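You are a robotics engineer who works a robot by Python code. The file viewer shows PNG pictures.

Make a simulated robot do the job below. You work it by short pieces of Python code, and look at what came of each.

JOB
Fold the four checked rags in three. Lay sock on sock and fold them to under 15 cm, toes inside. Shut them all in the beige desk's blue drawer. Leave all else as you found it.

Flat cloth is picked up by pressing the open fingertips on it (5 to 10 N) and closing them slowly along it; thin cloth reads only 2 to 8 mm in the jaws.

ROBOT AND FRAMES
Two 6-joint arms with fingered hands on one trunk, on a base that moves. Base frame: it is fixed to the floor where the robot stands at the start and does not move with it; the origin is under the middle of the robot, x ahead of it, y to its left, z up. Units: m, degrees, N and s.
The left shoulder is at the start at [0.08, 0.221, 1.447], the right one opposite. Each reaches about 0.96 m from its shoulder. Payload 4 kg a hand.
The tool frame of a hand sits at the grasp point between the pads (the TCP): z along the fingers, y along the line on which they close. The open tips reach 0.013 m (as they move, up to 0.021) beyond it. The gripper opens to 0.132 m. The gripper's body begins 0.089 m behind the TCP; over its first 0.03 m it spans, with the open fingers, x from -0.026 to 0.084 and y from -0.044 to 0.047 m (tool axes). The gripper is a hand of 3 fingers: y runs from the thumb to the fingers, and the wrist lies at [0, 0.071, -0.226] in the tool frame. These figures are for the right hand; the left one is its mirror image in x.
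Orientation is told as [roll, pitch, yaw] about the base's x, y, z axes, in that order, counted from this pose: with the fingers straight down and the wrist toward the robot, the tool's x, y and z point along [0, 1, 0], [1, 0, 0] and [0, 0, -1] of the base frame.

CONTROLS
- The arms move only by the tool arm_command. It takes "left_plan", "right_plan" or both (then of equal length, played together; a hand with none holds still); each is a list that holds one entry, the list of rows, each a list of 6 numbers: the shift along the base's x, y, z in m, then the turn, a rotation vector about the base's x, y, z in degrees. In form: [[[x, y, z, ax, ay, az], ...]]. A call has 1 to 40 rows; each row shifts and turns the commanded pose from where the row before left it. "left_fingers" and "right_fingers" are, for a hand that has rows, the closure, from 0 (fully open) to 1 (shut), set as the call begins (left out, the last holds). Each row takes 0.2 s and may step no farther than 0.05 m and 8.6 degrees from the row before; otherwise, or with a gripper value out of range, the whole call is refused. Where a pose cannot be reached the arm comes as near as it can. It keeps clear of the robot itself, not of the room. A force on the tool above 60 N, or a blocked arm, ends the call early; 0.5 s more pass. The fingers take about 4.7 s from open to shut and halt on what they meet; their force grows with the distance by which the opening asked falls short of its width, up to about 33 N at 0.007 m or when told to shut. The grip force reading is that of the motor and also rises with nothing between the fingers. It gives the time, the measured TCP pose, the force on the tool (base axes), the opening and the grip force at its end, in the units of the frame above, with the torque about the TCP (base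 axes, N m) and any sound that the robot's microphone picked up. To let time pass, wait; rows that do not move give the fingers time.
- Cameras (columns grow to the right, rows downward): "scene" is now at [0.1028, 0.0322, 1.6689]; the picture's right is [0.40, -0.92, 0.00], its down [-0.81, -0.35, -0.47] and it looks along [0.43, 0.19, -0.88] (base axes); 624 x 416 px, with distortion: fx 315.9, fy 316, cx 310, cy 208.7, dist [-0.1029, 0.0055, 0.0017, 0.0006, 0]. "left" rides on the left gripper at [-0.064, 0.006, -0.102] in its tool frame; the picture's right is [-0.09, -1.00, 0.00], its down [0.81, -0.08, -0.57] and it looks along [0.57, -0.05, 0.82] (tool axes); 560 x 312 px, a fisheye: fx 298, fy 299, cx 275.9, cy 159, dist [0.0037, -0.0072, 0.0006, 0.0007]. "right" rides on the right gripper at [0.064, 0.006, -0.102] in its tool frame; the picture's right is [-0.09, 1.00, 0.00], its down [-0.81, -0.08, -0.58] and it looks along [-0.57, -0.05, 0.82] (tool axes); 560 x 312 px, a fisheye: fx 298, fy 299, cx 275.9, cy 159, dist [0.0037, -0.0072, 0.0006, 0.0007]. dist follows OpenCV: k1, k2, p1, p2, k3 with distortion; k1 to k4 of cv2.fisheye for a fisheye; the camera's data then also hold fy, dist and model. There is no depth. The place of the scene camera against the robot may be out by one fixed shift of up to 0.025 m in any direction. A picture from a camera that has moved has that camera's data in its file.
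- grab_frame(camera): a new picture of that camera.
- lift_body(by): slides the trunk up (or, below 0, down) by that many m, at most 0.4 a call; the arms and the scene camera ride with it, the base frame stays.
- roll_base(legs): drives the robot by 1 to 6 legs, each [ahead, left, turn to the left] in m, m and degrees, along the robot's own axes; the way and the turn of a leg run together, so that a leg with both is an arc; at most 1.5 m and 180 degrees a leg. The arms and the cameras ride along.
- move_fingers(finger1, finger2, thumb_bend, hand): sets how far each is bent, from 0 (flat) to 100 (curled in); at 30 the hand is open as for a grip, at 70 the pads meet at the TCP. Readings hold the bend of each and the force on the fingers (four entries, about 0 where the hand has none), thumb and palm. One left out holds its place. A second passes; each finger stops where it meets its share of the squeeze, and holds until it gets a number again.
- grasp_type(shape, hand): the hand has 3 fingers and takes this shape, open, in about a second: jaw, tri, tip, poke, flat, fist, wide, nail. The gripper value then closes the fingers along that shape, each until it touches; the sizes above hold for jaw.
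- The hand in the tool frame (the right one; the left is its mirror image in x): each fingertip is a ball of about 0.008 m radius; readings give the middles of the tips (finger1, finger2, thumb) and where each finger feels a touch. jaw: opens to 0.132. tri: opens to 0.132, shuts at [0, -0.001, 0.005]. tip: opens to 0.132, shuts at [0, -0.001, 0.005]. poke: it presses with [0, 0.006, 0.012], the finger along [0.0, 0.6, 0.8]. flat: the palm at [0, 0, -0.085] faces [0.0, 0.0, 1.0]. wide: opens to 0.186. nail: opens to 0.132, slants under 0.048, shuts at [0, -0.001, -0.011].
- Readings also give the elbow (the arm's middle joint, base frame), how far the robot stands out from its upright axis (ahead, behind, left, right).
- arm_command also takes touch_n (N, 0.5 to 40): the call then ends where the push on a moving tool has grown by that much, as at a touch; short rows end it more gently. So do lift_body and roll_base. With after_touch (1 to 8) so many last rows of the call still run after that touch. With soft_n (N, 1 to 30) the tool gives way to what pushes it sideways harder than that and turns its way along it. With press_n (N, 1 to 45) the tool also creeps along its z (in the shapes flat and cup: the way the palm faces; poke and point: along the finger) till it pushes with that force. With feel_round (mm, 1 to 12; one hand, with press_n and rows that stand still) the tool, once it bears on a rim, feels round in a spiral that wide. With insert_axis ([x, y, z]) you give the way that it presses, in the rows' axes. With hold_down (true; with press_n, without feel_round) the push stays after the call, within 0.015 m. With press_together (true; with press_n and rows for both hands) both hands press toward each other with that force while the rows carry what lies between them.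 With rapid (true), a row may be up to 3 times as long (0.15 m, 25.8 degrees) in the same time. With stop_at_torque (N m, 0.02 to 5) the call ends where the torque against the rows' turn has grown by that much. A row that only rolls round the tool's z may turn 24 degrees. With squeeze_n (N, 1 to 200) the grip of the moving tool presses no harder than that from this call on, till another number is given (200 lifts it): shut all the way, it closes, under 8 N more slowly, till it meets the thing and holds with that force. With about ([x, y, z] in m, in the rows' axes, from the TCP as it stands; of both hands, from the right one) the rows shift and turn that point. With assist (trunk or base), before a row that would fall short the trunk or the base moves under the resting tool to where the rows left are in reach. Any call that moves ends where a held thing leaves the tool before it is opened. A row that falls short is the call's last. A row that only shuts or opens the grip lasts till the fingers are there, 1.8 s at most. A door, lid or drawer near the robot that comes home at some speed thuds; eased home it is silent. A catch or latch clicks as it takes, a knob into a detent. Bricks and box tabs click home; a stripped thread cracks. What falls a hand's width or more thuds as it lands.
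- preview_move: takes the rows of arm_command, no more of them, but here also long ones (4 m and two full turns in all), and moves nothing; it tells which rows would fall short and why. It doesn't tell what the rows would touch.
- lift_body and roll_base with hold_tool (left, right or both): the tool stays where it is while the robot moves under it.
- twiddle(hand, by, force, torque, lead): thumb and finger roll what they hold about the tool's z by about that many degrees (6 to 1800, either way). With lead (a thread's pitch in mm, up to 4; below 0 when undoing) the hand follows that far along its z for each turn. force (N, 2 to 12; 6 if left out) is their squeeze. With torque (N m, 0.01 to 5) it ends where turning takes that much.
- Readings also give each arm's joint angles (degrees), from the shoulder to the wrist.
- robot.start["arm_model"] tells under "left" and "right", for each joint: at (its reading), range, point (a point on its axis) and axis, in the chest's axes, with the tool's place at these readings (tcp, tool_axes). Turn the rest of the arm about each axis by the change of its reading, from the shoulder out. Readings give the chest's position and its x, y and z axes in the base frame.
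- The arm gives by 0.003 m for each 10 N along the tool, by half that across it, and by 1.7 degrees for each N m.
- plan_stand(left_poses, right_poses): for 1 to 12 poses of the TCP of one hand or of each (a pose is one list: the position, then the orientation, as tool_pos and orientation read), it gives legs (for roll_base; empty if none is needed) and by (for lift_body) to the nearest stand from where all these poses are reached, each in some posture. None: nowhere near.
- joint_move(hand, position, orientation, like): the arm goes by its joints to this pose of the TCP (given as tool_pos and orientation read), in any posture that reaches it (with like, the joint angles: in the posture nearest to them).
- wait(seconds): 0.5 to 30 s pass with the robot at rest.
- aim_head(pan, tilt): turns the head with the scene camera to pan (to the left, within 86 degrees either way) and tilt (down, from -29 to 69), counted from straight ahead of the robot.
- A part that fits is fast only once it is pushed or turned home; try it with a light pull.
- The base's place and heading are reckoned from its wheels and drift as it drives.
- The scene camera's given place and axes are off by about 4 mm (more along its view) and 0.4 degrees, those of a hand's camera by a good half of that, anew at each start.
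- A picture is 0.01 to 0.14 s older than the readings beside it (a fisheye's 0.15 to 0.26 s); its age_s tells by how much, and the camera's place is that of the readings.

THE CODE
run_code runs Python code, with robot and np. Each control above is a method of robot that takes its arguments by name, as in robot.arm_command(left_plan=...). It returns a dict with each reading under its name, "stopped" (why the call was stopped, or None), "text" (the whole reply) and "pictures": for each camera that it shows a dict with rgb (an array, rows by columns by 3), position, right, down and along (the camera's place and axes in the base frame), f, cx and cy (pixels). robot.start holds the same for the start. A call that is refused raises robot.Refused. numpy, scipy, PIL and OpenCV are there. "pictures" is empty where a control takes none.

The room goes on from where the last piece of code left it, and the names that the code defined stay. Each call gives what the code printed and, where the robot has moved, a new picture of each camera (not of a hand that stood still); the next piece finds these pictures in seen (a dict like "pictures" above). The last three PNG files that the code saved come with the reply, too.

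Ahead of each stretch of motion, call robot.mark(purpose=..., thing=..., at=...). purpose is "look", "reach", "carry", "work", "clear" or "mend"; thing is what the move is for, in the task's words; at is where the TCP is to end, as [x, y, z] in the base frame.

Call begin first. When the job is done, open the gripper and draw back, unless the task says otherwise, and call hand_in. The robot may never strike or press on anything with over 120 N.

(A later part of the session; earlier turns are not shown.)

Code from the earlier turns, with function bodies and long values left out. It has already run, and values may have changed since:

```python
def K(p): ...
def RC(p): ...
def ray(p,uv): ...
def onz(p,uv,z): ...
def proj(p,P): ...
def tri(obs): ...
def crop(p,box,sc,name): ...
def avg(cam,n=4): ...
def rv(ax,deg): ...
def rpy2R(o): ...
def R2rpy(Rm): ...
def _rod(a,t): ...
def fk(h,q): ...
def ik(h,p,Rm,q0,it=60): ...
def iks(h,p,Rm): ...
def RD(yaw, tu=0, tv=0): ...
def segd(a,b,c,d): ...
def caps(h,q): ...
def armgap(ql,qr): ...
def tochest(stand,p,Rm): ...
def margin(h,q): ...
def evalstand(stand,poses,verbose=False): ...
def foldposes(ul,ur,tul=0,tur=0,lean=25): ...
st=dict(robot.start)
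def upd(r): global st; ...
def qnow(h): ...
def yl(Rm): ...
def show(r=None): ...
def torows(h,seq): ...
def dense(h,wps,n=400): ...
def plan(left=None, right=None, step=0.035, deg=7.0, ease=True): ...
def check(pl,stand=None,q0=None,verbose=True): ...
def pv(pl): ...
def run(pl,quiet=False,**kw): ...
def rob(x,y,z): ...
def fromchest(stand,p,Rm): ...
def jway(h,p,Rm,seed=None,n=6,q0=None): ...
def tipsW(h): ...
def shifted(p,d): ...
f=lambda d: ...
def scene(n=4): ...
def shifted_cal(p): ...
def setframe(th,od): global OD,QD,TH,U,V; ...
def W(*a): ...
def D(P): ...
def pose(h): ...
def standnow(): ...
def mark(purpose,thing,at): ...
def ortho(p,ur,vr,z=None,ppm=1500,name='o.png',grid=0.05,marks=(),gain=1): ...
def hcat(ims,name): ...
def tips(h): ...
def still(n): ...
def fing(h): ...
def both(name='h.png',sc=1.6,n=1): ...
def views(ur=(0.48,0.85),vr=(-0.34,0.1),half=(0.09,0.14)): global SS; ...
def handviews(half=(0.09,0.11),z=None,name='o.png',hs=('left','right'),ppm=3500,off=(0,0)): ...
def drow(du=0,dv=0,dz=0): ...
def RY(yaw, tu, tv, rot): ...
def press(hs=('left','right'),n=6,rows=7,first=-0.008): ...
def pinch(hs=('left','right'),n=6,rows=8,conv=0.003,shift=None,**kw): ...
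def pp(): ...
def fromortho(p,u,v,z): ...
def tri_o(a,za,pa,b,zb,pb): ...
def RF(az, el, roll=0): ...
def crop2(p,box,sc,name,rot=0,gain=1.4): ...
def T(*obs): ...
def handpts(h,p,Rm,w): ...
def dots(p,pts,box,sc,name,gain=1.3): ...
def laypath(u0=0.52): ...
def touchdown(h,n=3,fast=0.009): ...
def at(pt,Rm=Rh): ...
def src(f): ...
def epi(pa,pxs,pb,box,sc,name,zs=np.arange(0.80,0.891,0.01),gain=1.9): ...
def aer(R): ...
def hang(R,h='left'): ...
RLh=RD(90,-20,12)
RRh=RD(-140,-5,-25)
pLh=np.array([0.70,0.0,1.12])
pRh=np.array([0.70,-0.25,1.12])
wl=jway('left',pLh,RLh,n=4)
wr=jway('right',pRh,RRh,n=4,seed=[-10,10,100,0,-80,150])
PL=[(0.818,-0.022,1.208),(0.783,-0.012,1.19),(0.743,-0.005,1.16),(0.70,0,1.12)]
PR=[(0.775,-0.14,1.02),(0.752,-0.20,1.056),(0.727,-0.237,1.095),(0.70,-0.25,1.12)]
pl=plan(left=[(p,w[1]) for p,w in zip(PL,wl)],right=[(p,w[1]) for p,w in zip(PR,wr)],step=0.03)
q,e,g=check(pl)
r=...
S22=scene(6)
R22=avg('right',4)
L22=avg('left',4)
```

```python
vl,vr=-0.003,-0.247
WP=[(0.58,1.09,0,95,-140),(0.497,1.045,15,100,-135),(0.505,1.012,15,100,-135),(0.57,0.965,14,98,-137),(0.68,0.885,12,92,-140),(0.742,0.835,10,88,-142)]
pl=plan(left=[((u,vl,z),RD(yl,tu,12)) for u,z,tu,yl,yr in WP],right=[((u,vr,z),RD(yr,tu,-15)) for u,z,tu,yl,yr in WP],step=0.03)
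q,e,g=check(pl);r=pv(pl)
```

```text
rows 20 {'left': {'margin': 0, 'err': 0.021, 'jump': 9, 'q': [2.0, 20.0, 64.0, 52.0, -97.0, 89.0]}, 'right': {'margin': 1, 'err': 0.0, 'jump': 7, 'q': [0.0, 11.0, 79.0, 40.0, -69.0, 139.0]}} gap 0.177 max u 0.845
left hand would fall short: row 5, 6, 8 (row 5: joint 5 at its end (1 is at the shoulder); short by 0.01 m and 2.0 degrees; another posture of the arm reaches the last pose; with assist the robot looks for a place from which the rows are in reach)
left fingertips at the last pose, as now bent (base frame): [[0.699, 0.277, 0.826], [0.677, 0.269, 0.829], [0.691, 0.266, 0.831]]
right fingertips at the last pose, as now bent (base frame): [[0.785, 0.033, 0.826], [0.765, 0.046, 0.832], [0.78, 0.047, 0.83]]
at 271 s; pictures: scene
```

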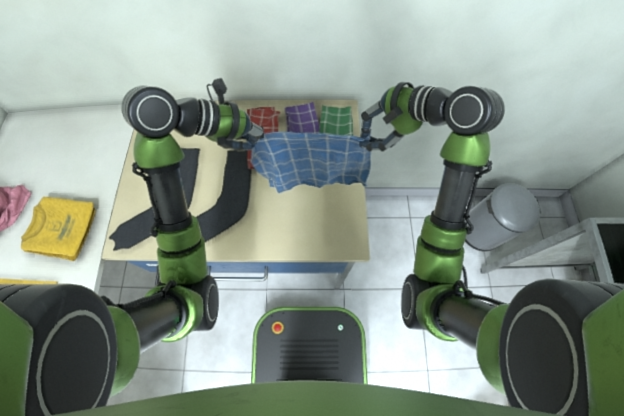

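```python
WP=[(0.58,1.09,2,112,-135),(0.497,1.045,15,122,-130),(0.505,1.012,15,120,-132),(0.57,0.965,14,110,-137),(0.68,0.885,12,96,-140),(0.742,0.835,10,86,-142)]
pl=plan(left=[((u,vl,z),RD(yl,tu,14)) for u,z,tu,yl,yr in WP],right=[((u,vr,z),RD(yr,tu,-15)) for u,z,tu,yl,yr in WP],step=0.03)
q,e,g=check(pl);r=pv(pl)
if e<1e-3 and 'every row' in r['text']:
    mark('carry','blue rag (lay it flat)',(0.742,vl,0.835))
    r=run(pl)
    S23=scene(4);ortho(S23,(0.46,0.88),(-0.34,0.12),name='a.png',ppm=2200)
```

```text
rows 20 {'left': {'margin': 4, 'err': 0.0, 'jump': 10, 'q': [3.0, 21.0, 62.0, 53.0, -98.0, 86.0]}, 'right': {'margin': 2, 'err': 0.0, 'jump': 7, 'q': [0.0, 11.0, 79.0, 40.0, -69.0, 139.0]}} gap 0.184 max u 0.845
every row is in reach
left fingertips at the last pose, as now bent (base frame): [[0.699, 0.277, 0.826], [0.677, 0.269, 0.829], [0.691, 0.265, 0.831]]
right fingertips at the last pose, as now bent (base frame): [[0.785, 0.034, 0.826], [0.765, 0.046, 0.832], [0.78, 0.047, 0.83]]
l [ 0.7418 -0.0021  0.8351] [86.5 10.  13.9] F [-0.8 -0.1 -0.2] w 0.0 g 13.9 q [  3.  20.  63.  53. -98.  87.]
r [ 0.7417 -0.2476  0.8343] [-141.7   10.3  -15. ] F [0.6 0.6 0.5] w 0.0 g 14.1 q [  0.  11.  79.  40. -70. 138.]
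at 276 s; pictures: scene, right, left, a.png
```

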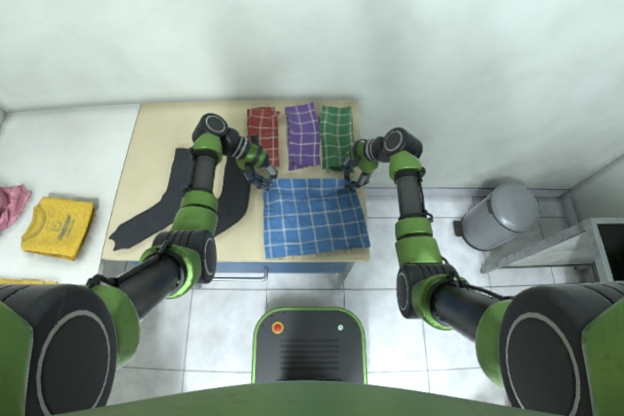

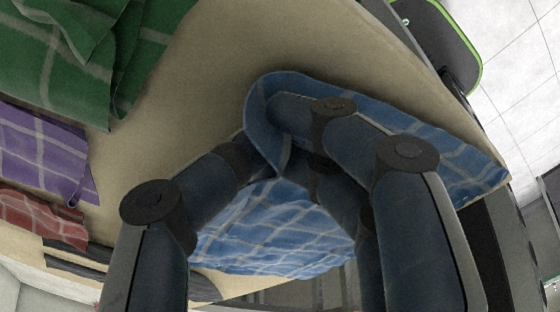

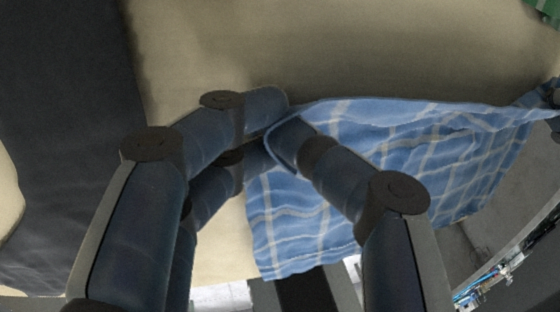

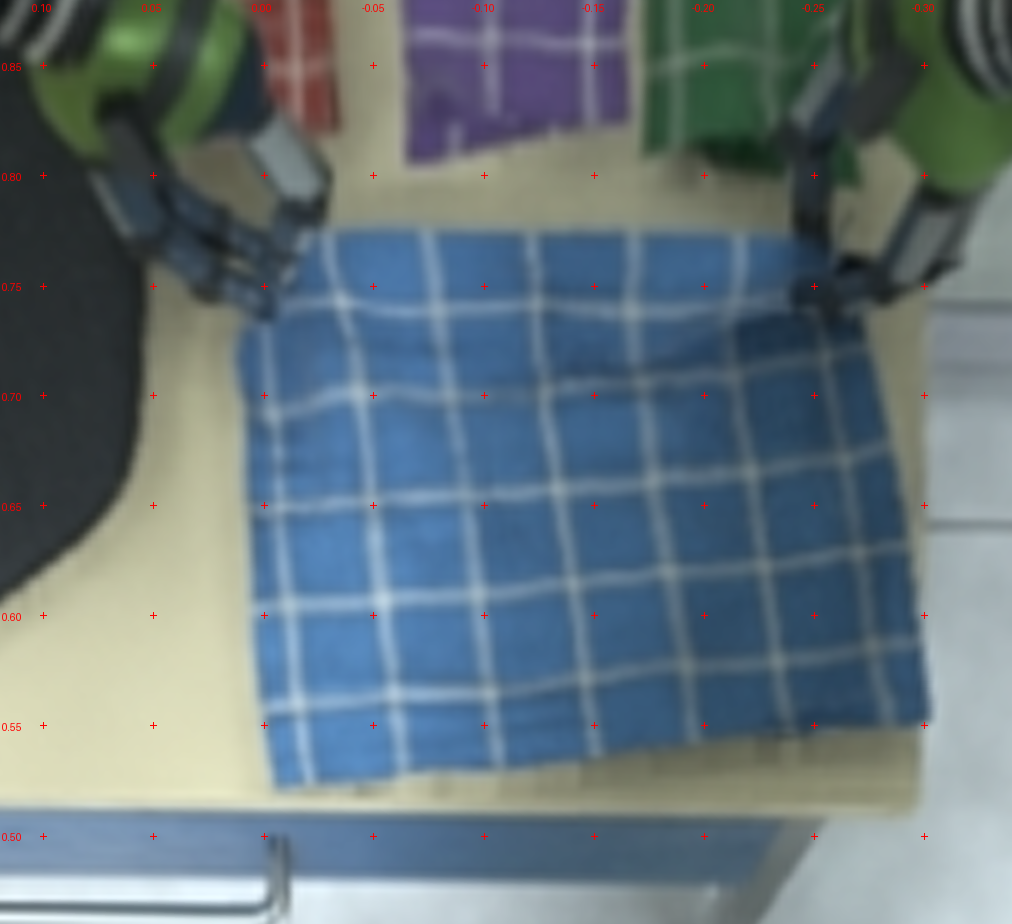

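```python
mark('clear','blue rag',(0.75,0.005,0.87))
pl=plan(left=[((0.748,0.006,0.826),RD(86,10,14))],right=[((0.748,-0.238,0.826),RD(-142,10,-15))],step=0.01)
r=run(pl,quiet=True)
r=upd(robot.arm_command(left_plan=still(4),right_plan=still(4),left_fingers=0.735,right_fingers=0.735));show(r)
pl=plan(left=[((0.755,0.008,0.85),RD(87,8,12)),((0.73,-0.01,0.895),RD(88,5,8)),((0.59,-0.185,0.90),RD(95,0,0))],
        right=[((0.757,-0.24,0.85),RD(-138,8,-13)),((0.76,-0.235,0.895),RD(-122,5,-8)),((0.742,-0.175,0.90),RD(-85,0,0))],step=0.035)
q,e,g=check(pl);r=pv(pl)
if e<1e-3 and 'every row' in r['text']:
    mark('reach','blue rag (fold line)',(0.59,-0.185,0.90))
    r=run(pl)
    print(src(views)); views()
```

```text
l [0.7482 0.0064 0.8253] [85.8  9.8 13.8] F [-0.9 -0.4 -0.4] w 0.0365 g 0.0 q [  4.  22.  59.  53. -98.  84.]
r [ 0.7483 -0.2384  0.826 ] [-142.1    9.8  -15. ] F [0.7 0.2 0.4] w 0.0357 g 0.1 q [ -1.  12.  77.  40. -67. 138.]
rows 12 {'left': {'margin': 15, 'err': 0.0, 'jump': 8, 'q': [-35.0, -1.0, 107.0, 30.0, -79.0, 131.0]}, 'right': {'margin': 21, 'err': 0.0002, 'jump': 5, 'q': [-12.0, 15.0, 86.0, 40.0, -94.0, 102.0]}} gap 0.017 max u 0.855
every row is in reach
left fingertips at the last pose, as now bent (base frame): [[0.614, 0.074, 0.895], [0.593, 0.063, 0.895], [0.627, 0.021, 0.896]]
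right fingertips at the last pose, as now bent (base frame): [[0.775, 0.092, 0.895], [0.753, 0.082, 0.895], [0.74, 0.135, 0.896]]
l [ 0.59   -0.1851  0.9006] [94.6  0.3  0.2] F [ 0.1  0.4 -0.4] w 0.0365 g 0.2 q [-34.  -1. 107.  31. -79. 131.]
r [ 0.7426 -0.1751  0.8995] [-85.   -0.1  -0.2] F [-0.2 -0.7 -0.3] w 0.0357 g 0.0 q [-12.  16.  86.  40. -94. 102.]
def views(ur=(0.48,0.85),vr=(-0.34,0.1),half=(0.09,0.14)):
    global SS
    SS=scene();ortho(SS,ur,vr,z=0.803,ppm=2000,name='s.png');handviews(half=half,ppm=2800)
at 281 s; pictures: scene, right, left, s.png, o.png
```

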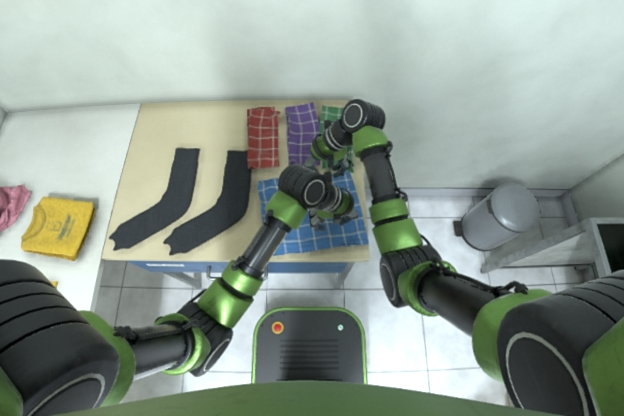

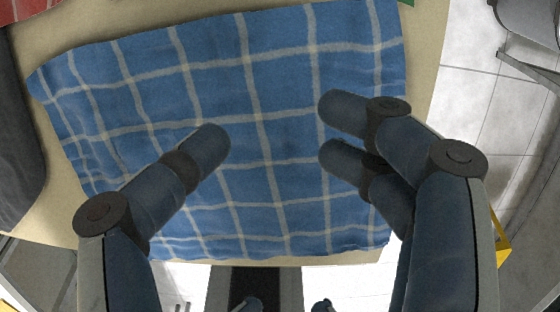

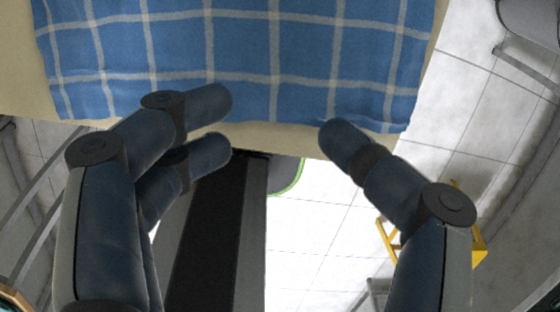

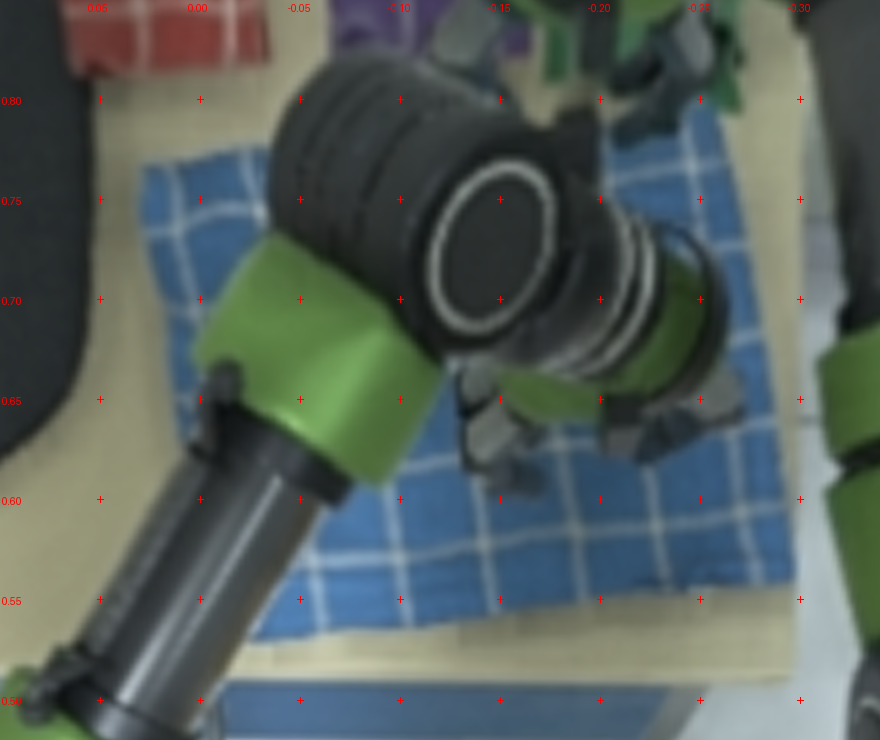

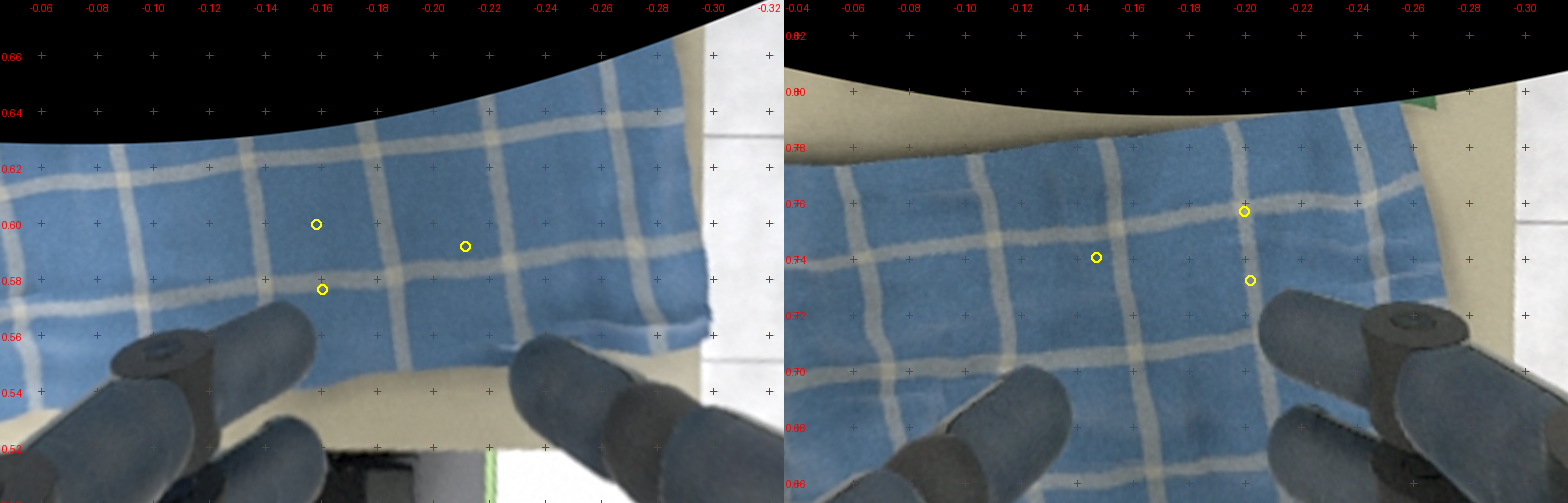

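```python
Rw=avg('right',4);Lw=avg('left',4)
ortho(Rw,(0.5,0.82),(-0.32,0.08),z=0.802,ppm=2800,name='a.png',grid=0.02)
ortho(Lw,(0.5,0.68),(-0.32,0.08),z=0.802,ppm=2800,name='b.png',grid=0.02)
```

```text
at 281 s; pictures: a.png, b.png
```

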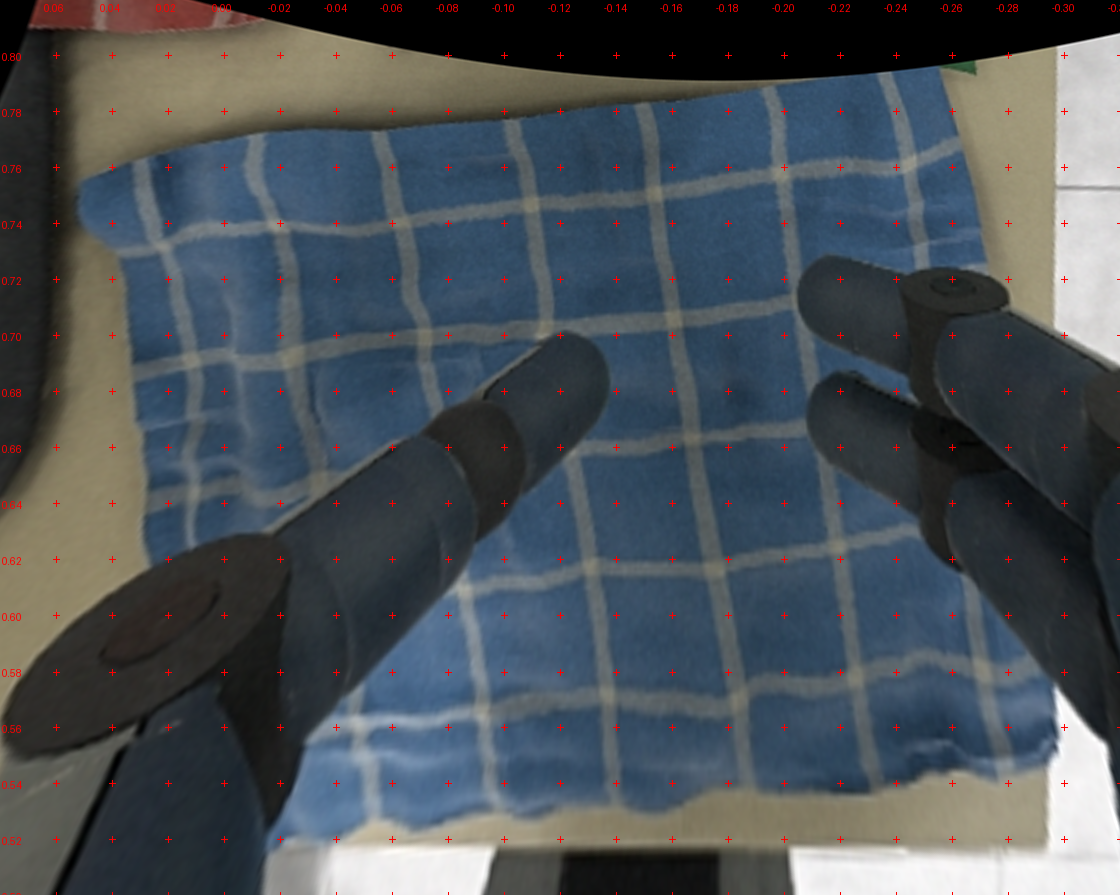

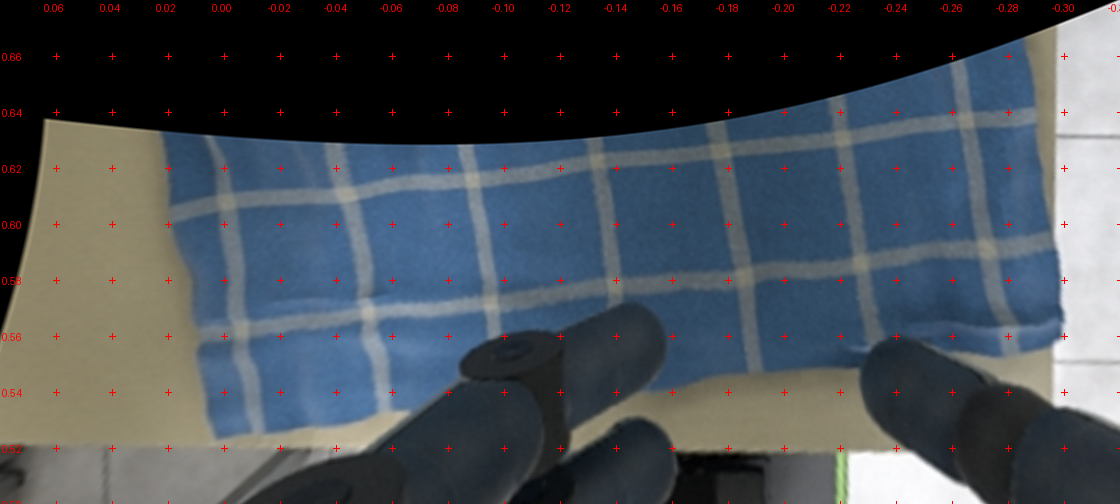

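```python
A0=np.array([0.592,-0.194]);B0=np.array([0.746,-0.165])
mark('reach','blue rag (fold line)',(*A0,0.815))
pl=plan(left=[((*A0,0.83),RD(98,0,0))],right=[((*B0,0.83),RD(-82,0,0))],step=0.03)
q,e,g=check(pl)
r=run(pl,quiet=True)
r=press()
mark('work','blue rag (pinch)',(*A0,0.815))
r=pinch(squeeze_n=10)
both()
```

```text
rows 4 {'left': {'margin': 38, 'err': 0.0, 'jump': 4, 'q': [-36.0, -1.0, 95.0, 30.0, -66.0, 129.0]}, 'right': {'margin': 22, 'err': 0.0, 'jump': 5, 'q': [-13.0, 18.0, 71.0, 40.0, -86.0, 93.0]}} gap 0.023 max u 0.832
l [ 0.592  -0.1947  0.8136] [98.3 -0.2 -0. ] F [-0.7  0.3  3.1] w 0.0277 g 1.5 q [-36.  -1.  92.  30. -64. 128.]
r [ 0.7453 -0.1643  0.8149] [-82.    0.3  -0.2] F [-1.  -0.6  6.5] w 0.0359 g 0.1 q [-13.  18.  68.  40. -84.  91.]
l [ 0.5948 -0.1941  0.8121] [98.3 -0.2  0.1] F [-1.6  0.5  6.7] w 0.0046 g 10.4 q [-36.  -1.  91.  31. -64. 127.]
r [ 0.7432 -0.1649  0.815 ] [-82.    0.1   0.2] F [ 1.5 -0.4  6. ] w 0.0 g 9.7 q [-13.  18.  69.  40. -84.  91.]
at 289 s; pictures: scene, right, left, h.png
```

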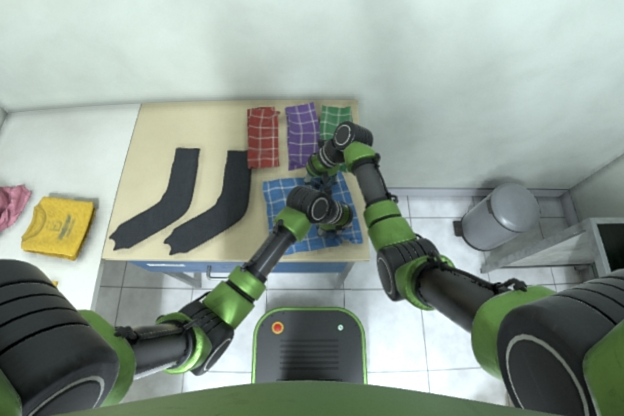

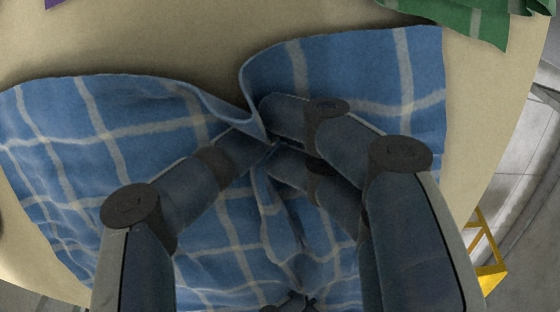

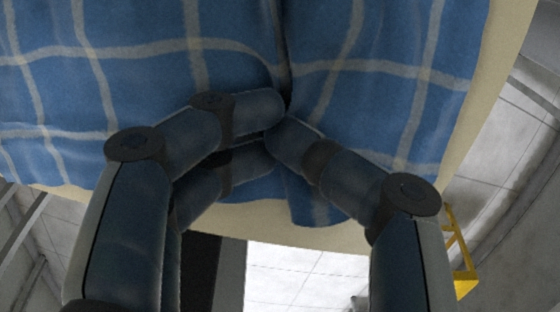

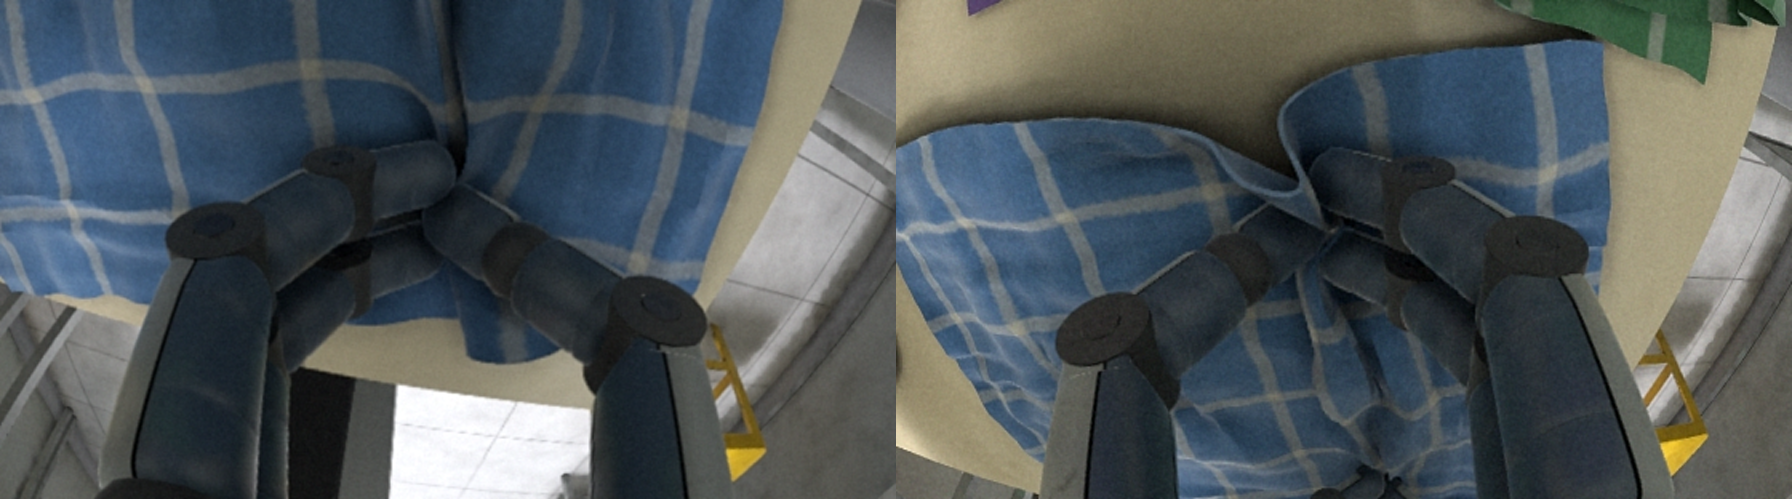

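```python
Lw=avg('left',6);crop2(Lw,(190,0,390,240),5,'a.png',gain=1.9)
Rw=avg('right',6);crop2(Rw,(220,170,370,312),8,'b.png',gain=1.9)
print(tips('left'),tips('right'));print(st['left_finger forces'],st['left_bend'],st['right_finger forces'],st['right_bend'])
```

```text
[[ 0.6067 -0.1872  0.8095]
 [ 0.5821 -0.1901  0.8091]
 [ 0.5958 -0.1984  0.8115]] [[ 0.7553 -0.1662  0.8103]
 [ 0.7315 -0.1682  0.8094]
 [ 0.7419 -0.155   0.811 ]]
[0.0, 0.1, 0.1, 0.1, 0.1, 0.0] [72.0, 72.0, 76.0] [0.1, 0.0, 0.1, 0.1, 0.1, 0.1] [72.0, 72.0, 68.0]
at 289 s; pictures: a.png, b.png
```

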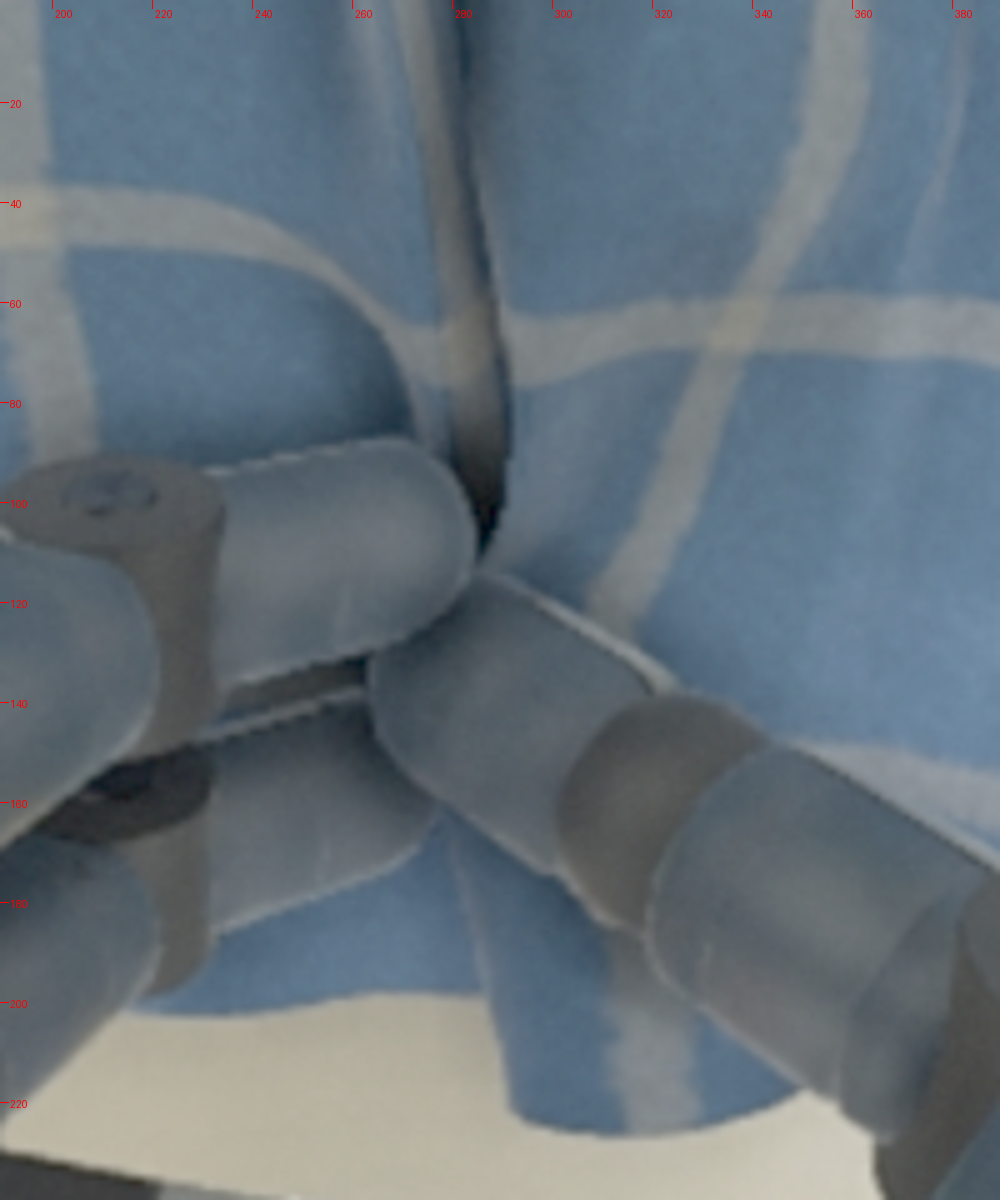

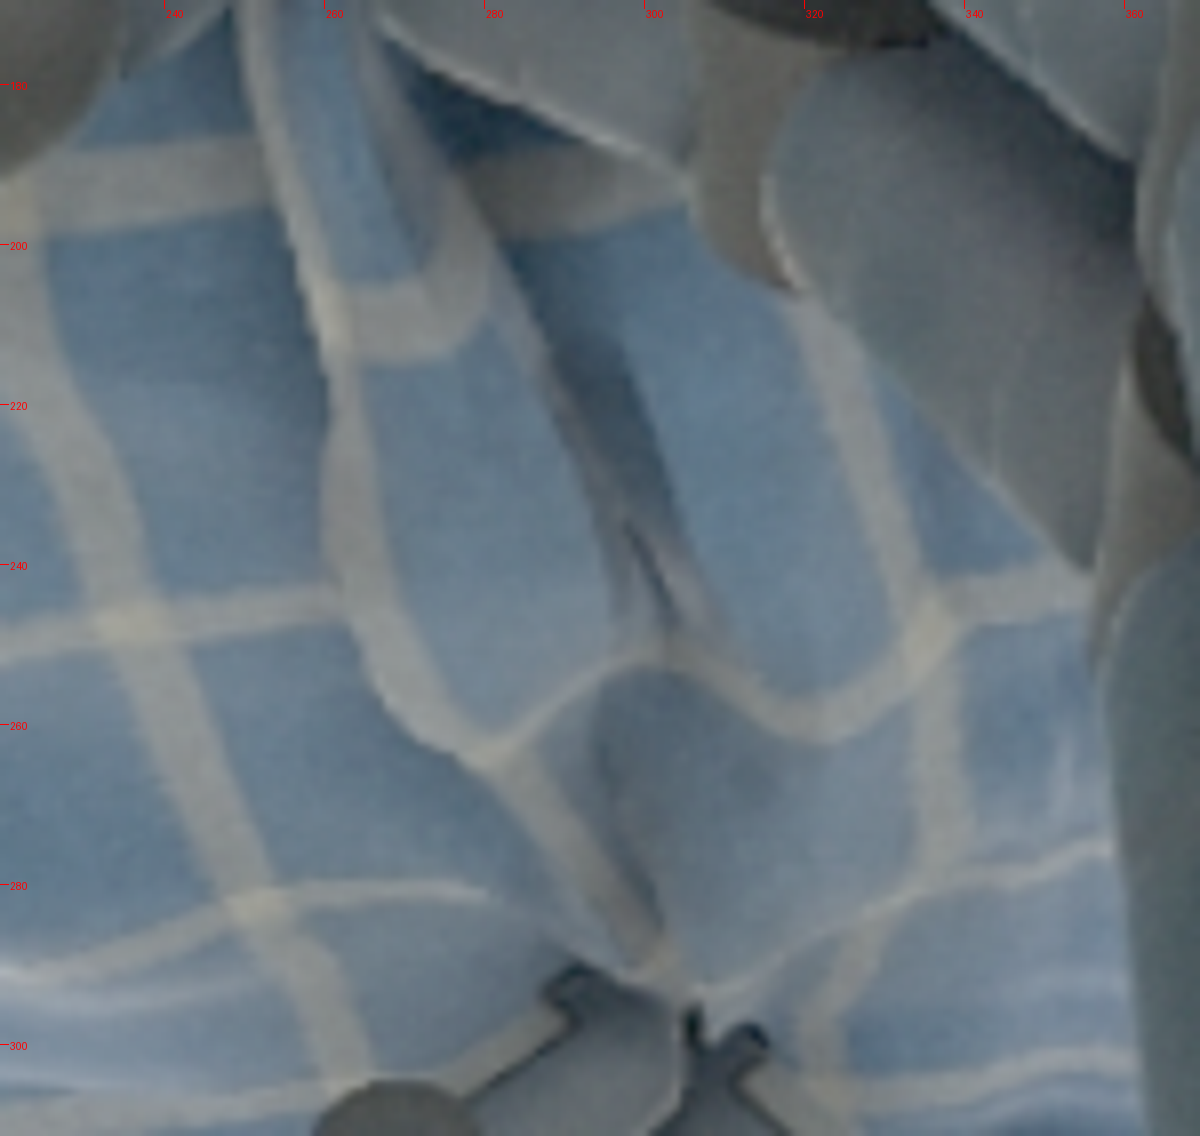

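```python
mark('mend','blue rag (pinch again)',(0.594,-0.194,0.818))
r=upd(robot.arm_command(left_plan=[[drow(dz=0.003),drow(dz=0.002),drow(dz=0.002)]+[drow()]*3],left_fingers=0.69));show(r)
Lw=avg('left',4);crop2(Lw,(130,0,430,260),4,'a.png',gain=1.8)
Rw=avg('right',4);crop2(Rw,(200,170,390,312),6,'b.png',gain=1.8)
print(tips('left'))
```

```text
l [ 0.5952 -0.1944  0.8166] [98.3 -0.1  0.1] F [-0.2  0.2 -0.5] w 0.0399 g 0.0 q [-36.  -1.  92.  30. -64. 128.]
r [ 0.7433 -0.1649  0.815 ] [-82.    0.1   0.2] F [ 0.8 -0.4  6.1] w 0.0 g 10.2 q [-13.  18.  69.  40. -84.  92.]
[[ 0.6039 -0.165   0.8114]
 [ 0.5796 -0.1688  0.8114]
 [ 0.5992 -0.2234  0.8122]]
at 291 s; pictures: scene, left, a.png, b.png
```

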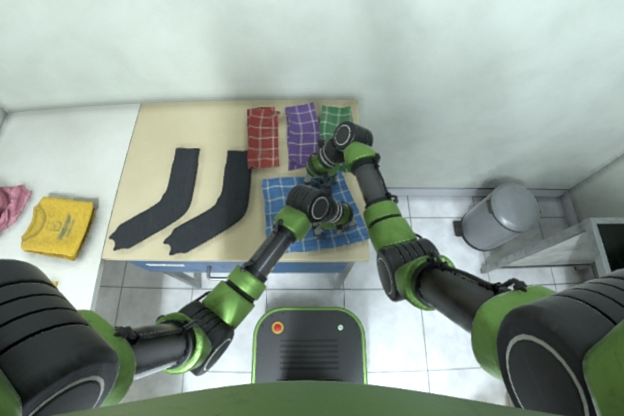

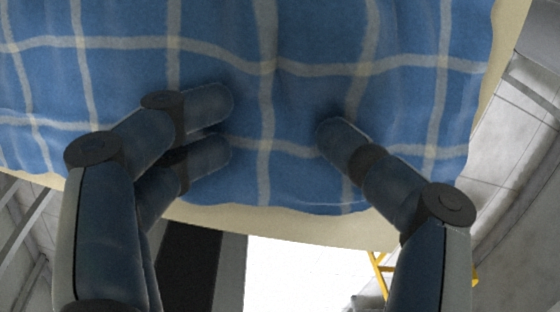

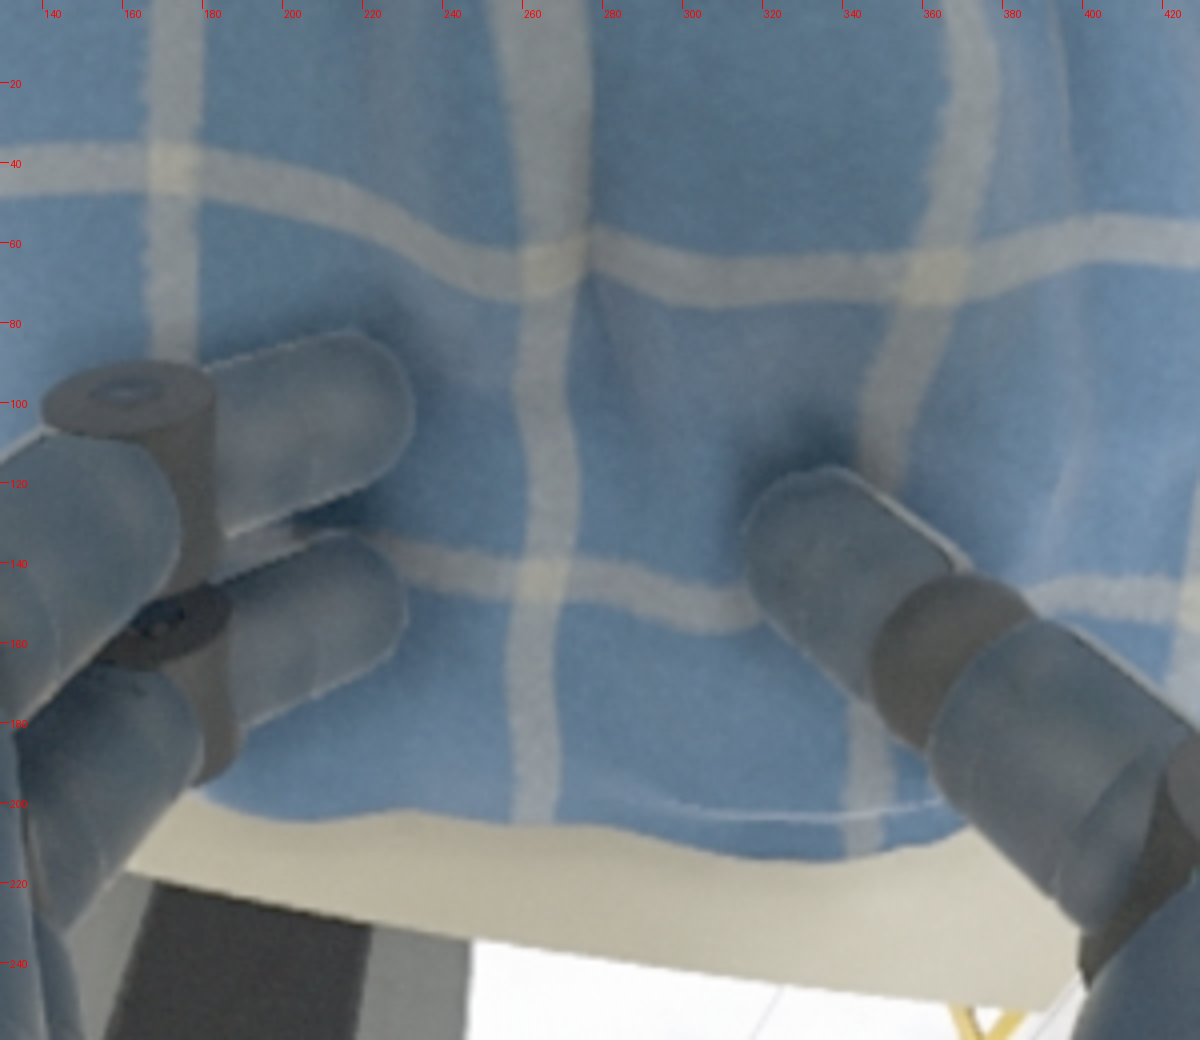

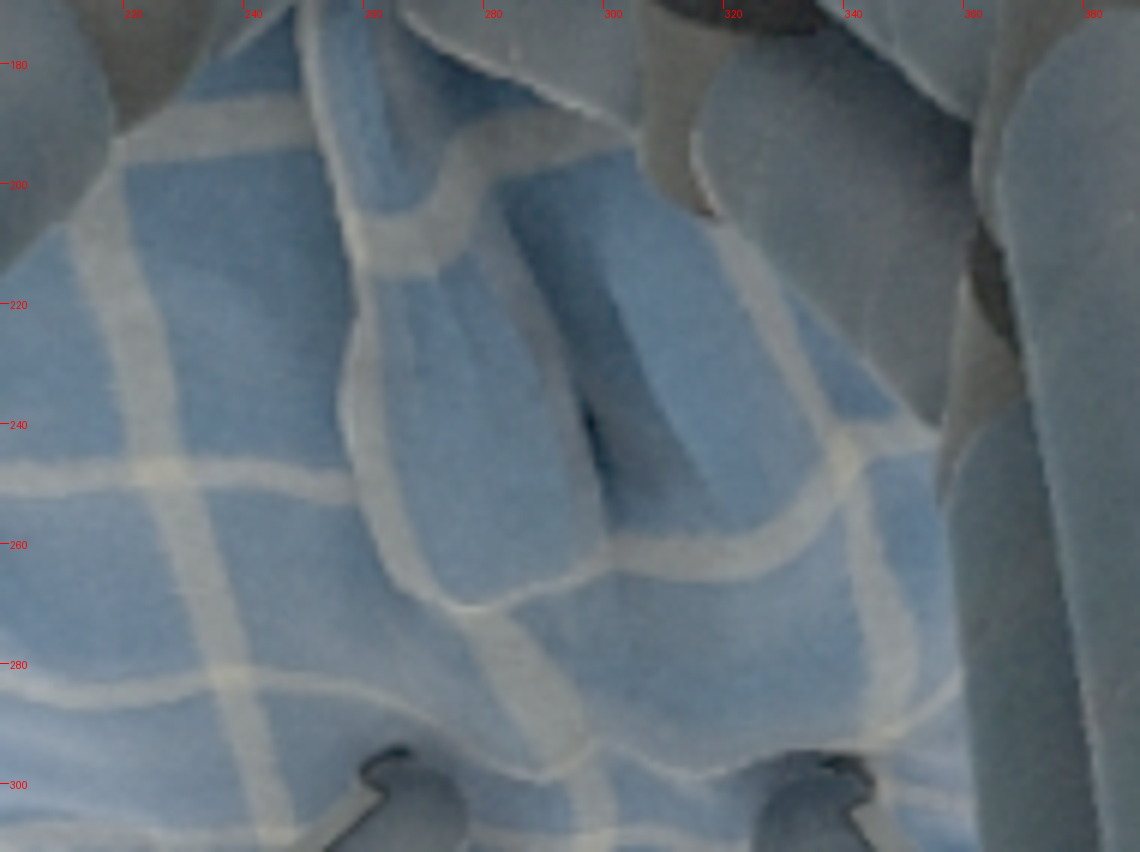

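```python
r=upd(robot.arm_command(left_plan=[[drow(dz=-0.001),drow(dz=-0.001),drow()]],right_plan=[[drow(dz=0.008),drow(dz=0.008),drow()]]));show(r)
r=upd(robot.arm_command(left_plan=still(4),press_n=7));show(r)
r=pinch(hs=('left',),n=7,squeeze_n=12)
Lw=avg('left',4);crop2(Lw,(130,0,430,260),4,'a.png',gain=1.8)
Rw=avg('right',4);crop2(Rw,(200,170,390,312),6,'b.png',gain=1.8)
print(tips('left'))
```

```text
l [ 0.5953 -0.1938  0.8152] [98.2 -0.1  0.1] F [-0.5 -0.1  1.1] w 0.0401 g 0.0 q [-36.  -1.  92.  30. -64. 128.]
r [ 0.7417 -0.1654  0.8285] [-82.    0.3   0.2] F [-0.4 -0.1 -0.2] w 0.0 g 9.8 q [-13.  17.  72.  40. -86.  93.]
l [ 0.5953 -0.194   0.8146] [98.3 -0.2 -0. ] F [-1.1  0.5  5.6] w 0.0428 g 0.1 q [-36.  -1.  92.  30. -64. 128.]
r [ 0.7419 -0.1653  0.8287] [-82.    0.3   0.2] F [-0.3  0.  -0.4] w 0.0 g 10.3 q [-13.  17.  72.  40. -86.  93.]
l [ 0.5956 -0.1946  0.8156] [98.3 -0.3  0.2] F [0.2 1.9 7.4] w 0.0 g 11.6 q [-36.  -1.  92.  30. -64. 128.]
r [ 0.7418 -0.1653  0.8289] [-82.    0.3   0.2] F [-0.3 -0.1 -0.2] w 0.0 g 10.6 q [-13.  17.  72.  40. -86.  93.]
[[ 0.6063 -0.1875  0.8097]
 [ 0.5827 -0.1912  0.8093]
 [ 0.5975 -0.2014  0.8101]]
at 298 s; pictures: scene, right, left, a.png, b.png
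```

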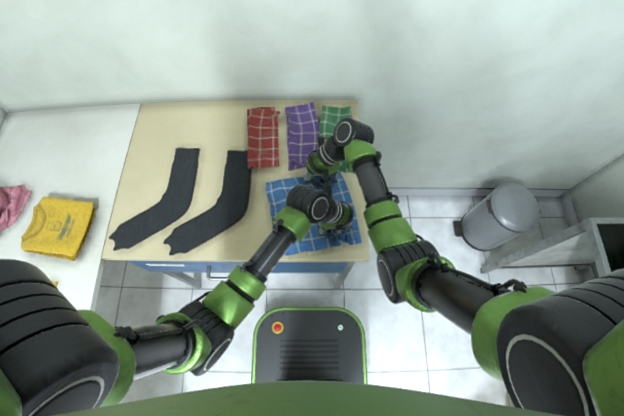

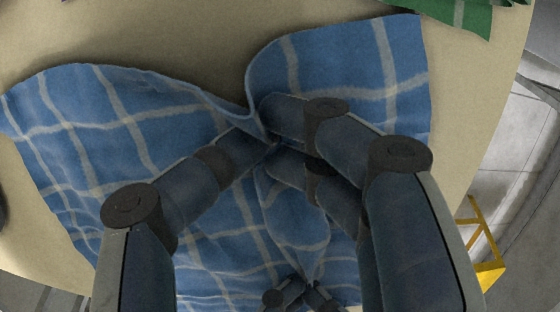

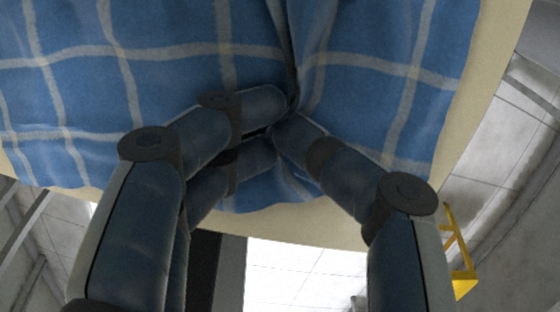

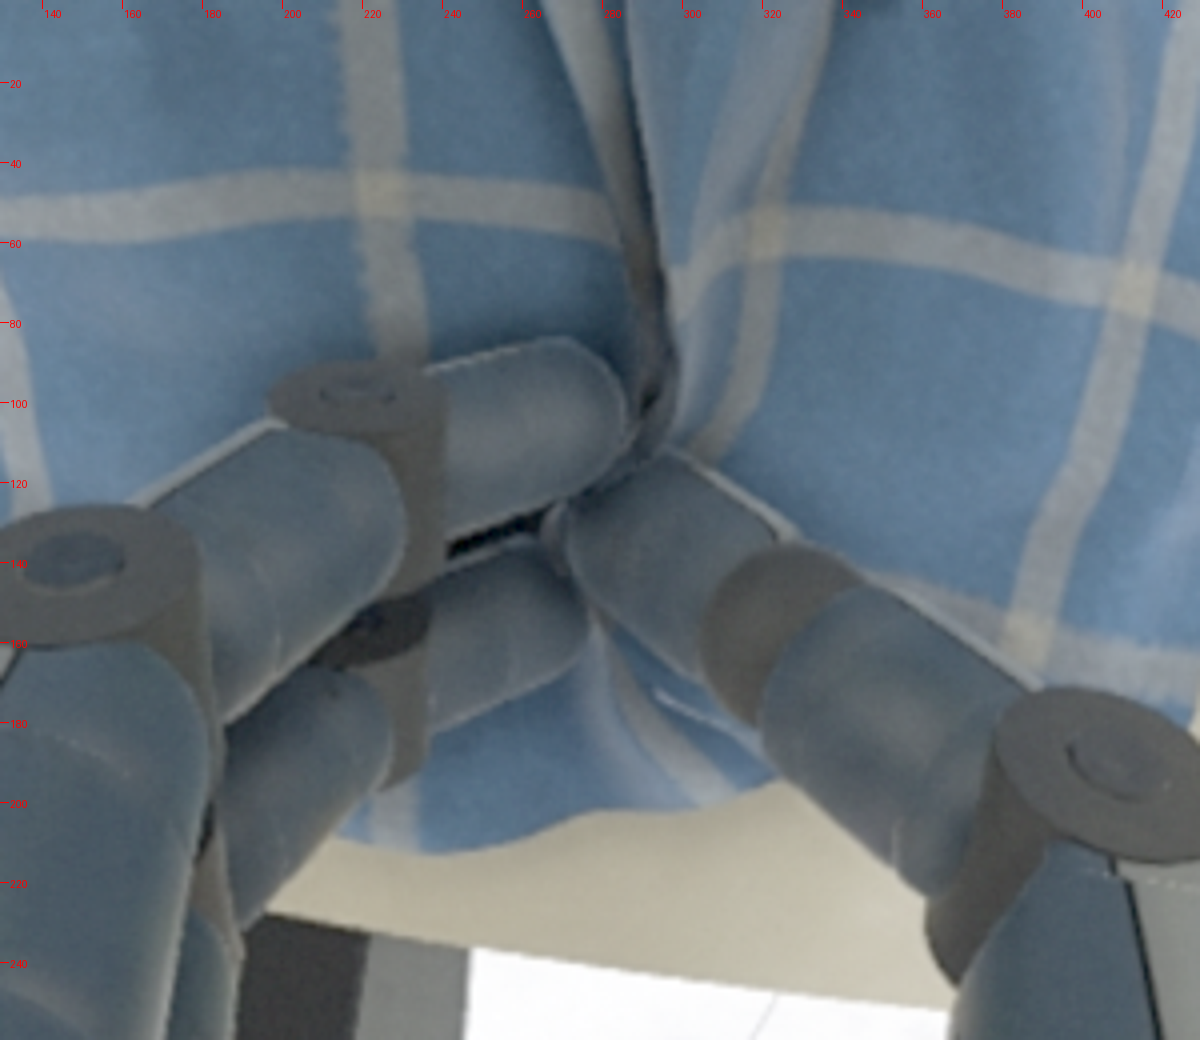

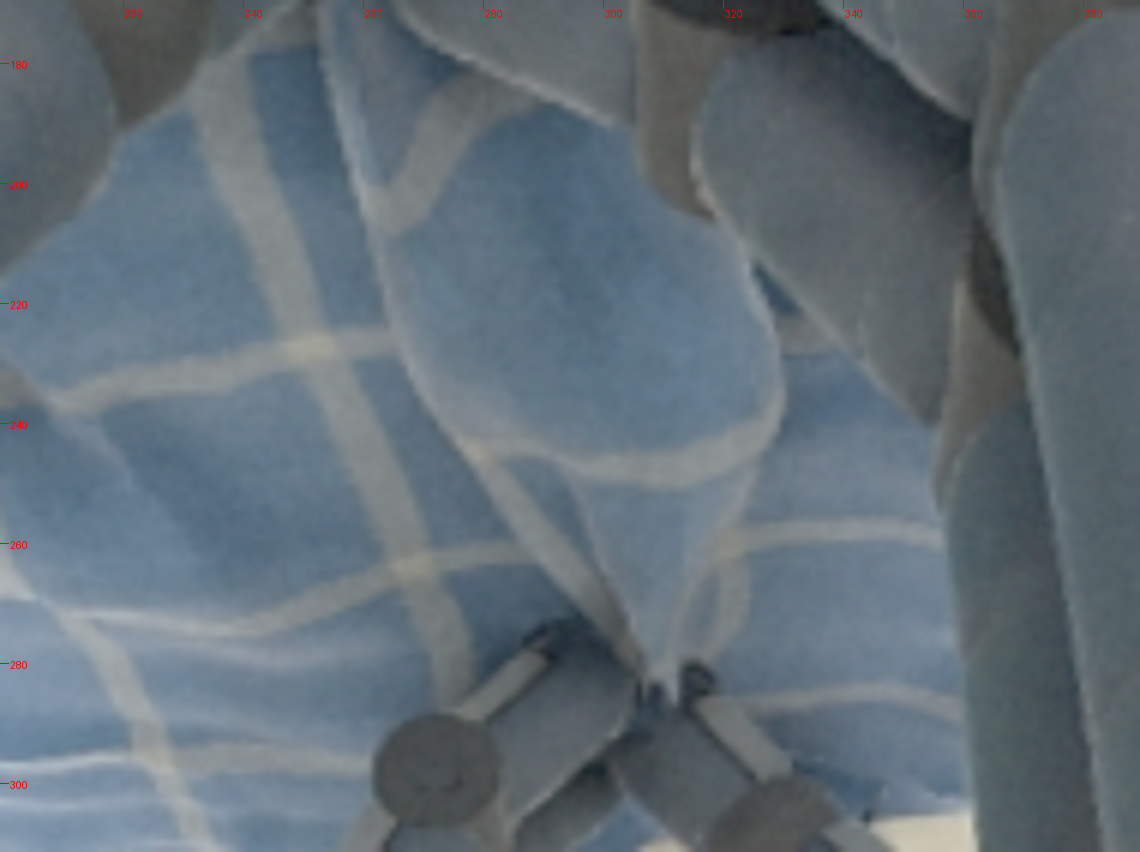

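```python
dB=np.array([0.150,0.027,0])
mark('work','blue rag (fold in three)',(0.574,-0.015,0.828))
LW=[((0.593,-0.18,0.862),RD(98,0,2)),((0.588,-0.135,0.897),RD(98,0,6)),((0.583,-0.09,0.90),RD(98,0,10))]
pl=plan(left=LW,right=[(np.array(p)+dB,rv([1,0,0],-tv)@RD(-82,0,0)) for (p,_),tv in zip(LW,(2,6,10))],step=0.025)
q,e,g=check(pl)
r=run(pl)
Rw=avg('right',3);Lw=avg('left',3)
ortho(Rw,(0.5,0.82),(-0.28,0.08),z=0.802,ppm=2400,name='a.png',grid=0.02)
ortho(Lw,(0.5,0.68),(-0.28,0.08),z=0.802,ppm=2400,name='b.png',grid=0.02)
```

```text
rows 8 {'left': {'margin': 33, 'err': 0.0001, 'jump': 5, 'q': [-15.0, -12.0, 114.0, 46.0, -82.0, 116.0]}, 'right': {'margin': 24, 'err': 0.0, 'jump': 3, 'q': [-29.0, 24.0, 75.0, 29.0, -89.0, 113.0]}} gap 0.022 max u 0.829
l [ 0.5823 -0.0893  0.8974] [98.   0.1  9.9] F [-0.1 -0.6 -0.2] w 0.0 g 12.0 q [-15. -12. 114.  46. -82. 116.]
r [ 0.7333 -0.0627  0.8995] [-82.   -0.3  10. ] F [-0.7 -1.3 -0.4] w 0.0 g 9.9 q [-29.  23.  76.  28. -89. 113.]
at 300 s; pictures: scene, right, left, a.png, b.png
```

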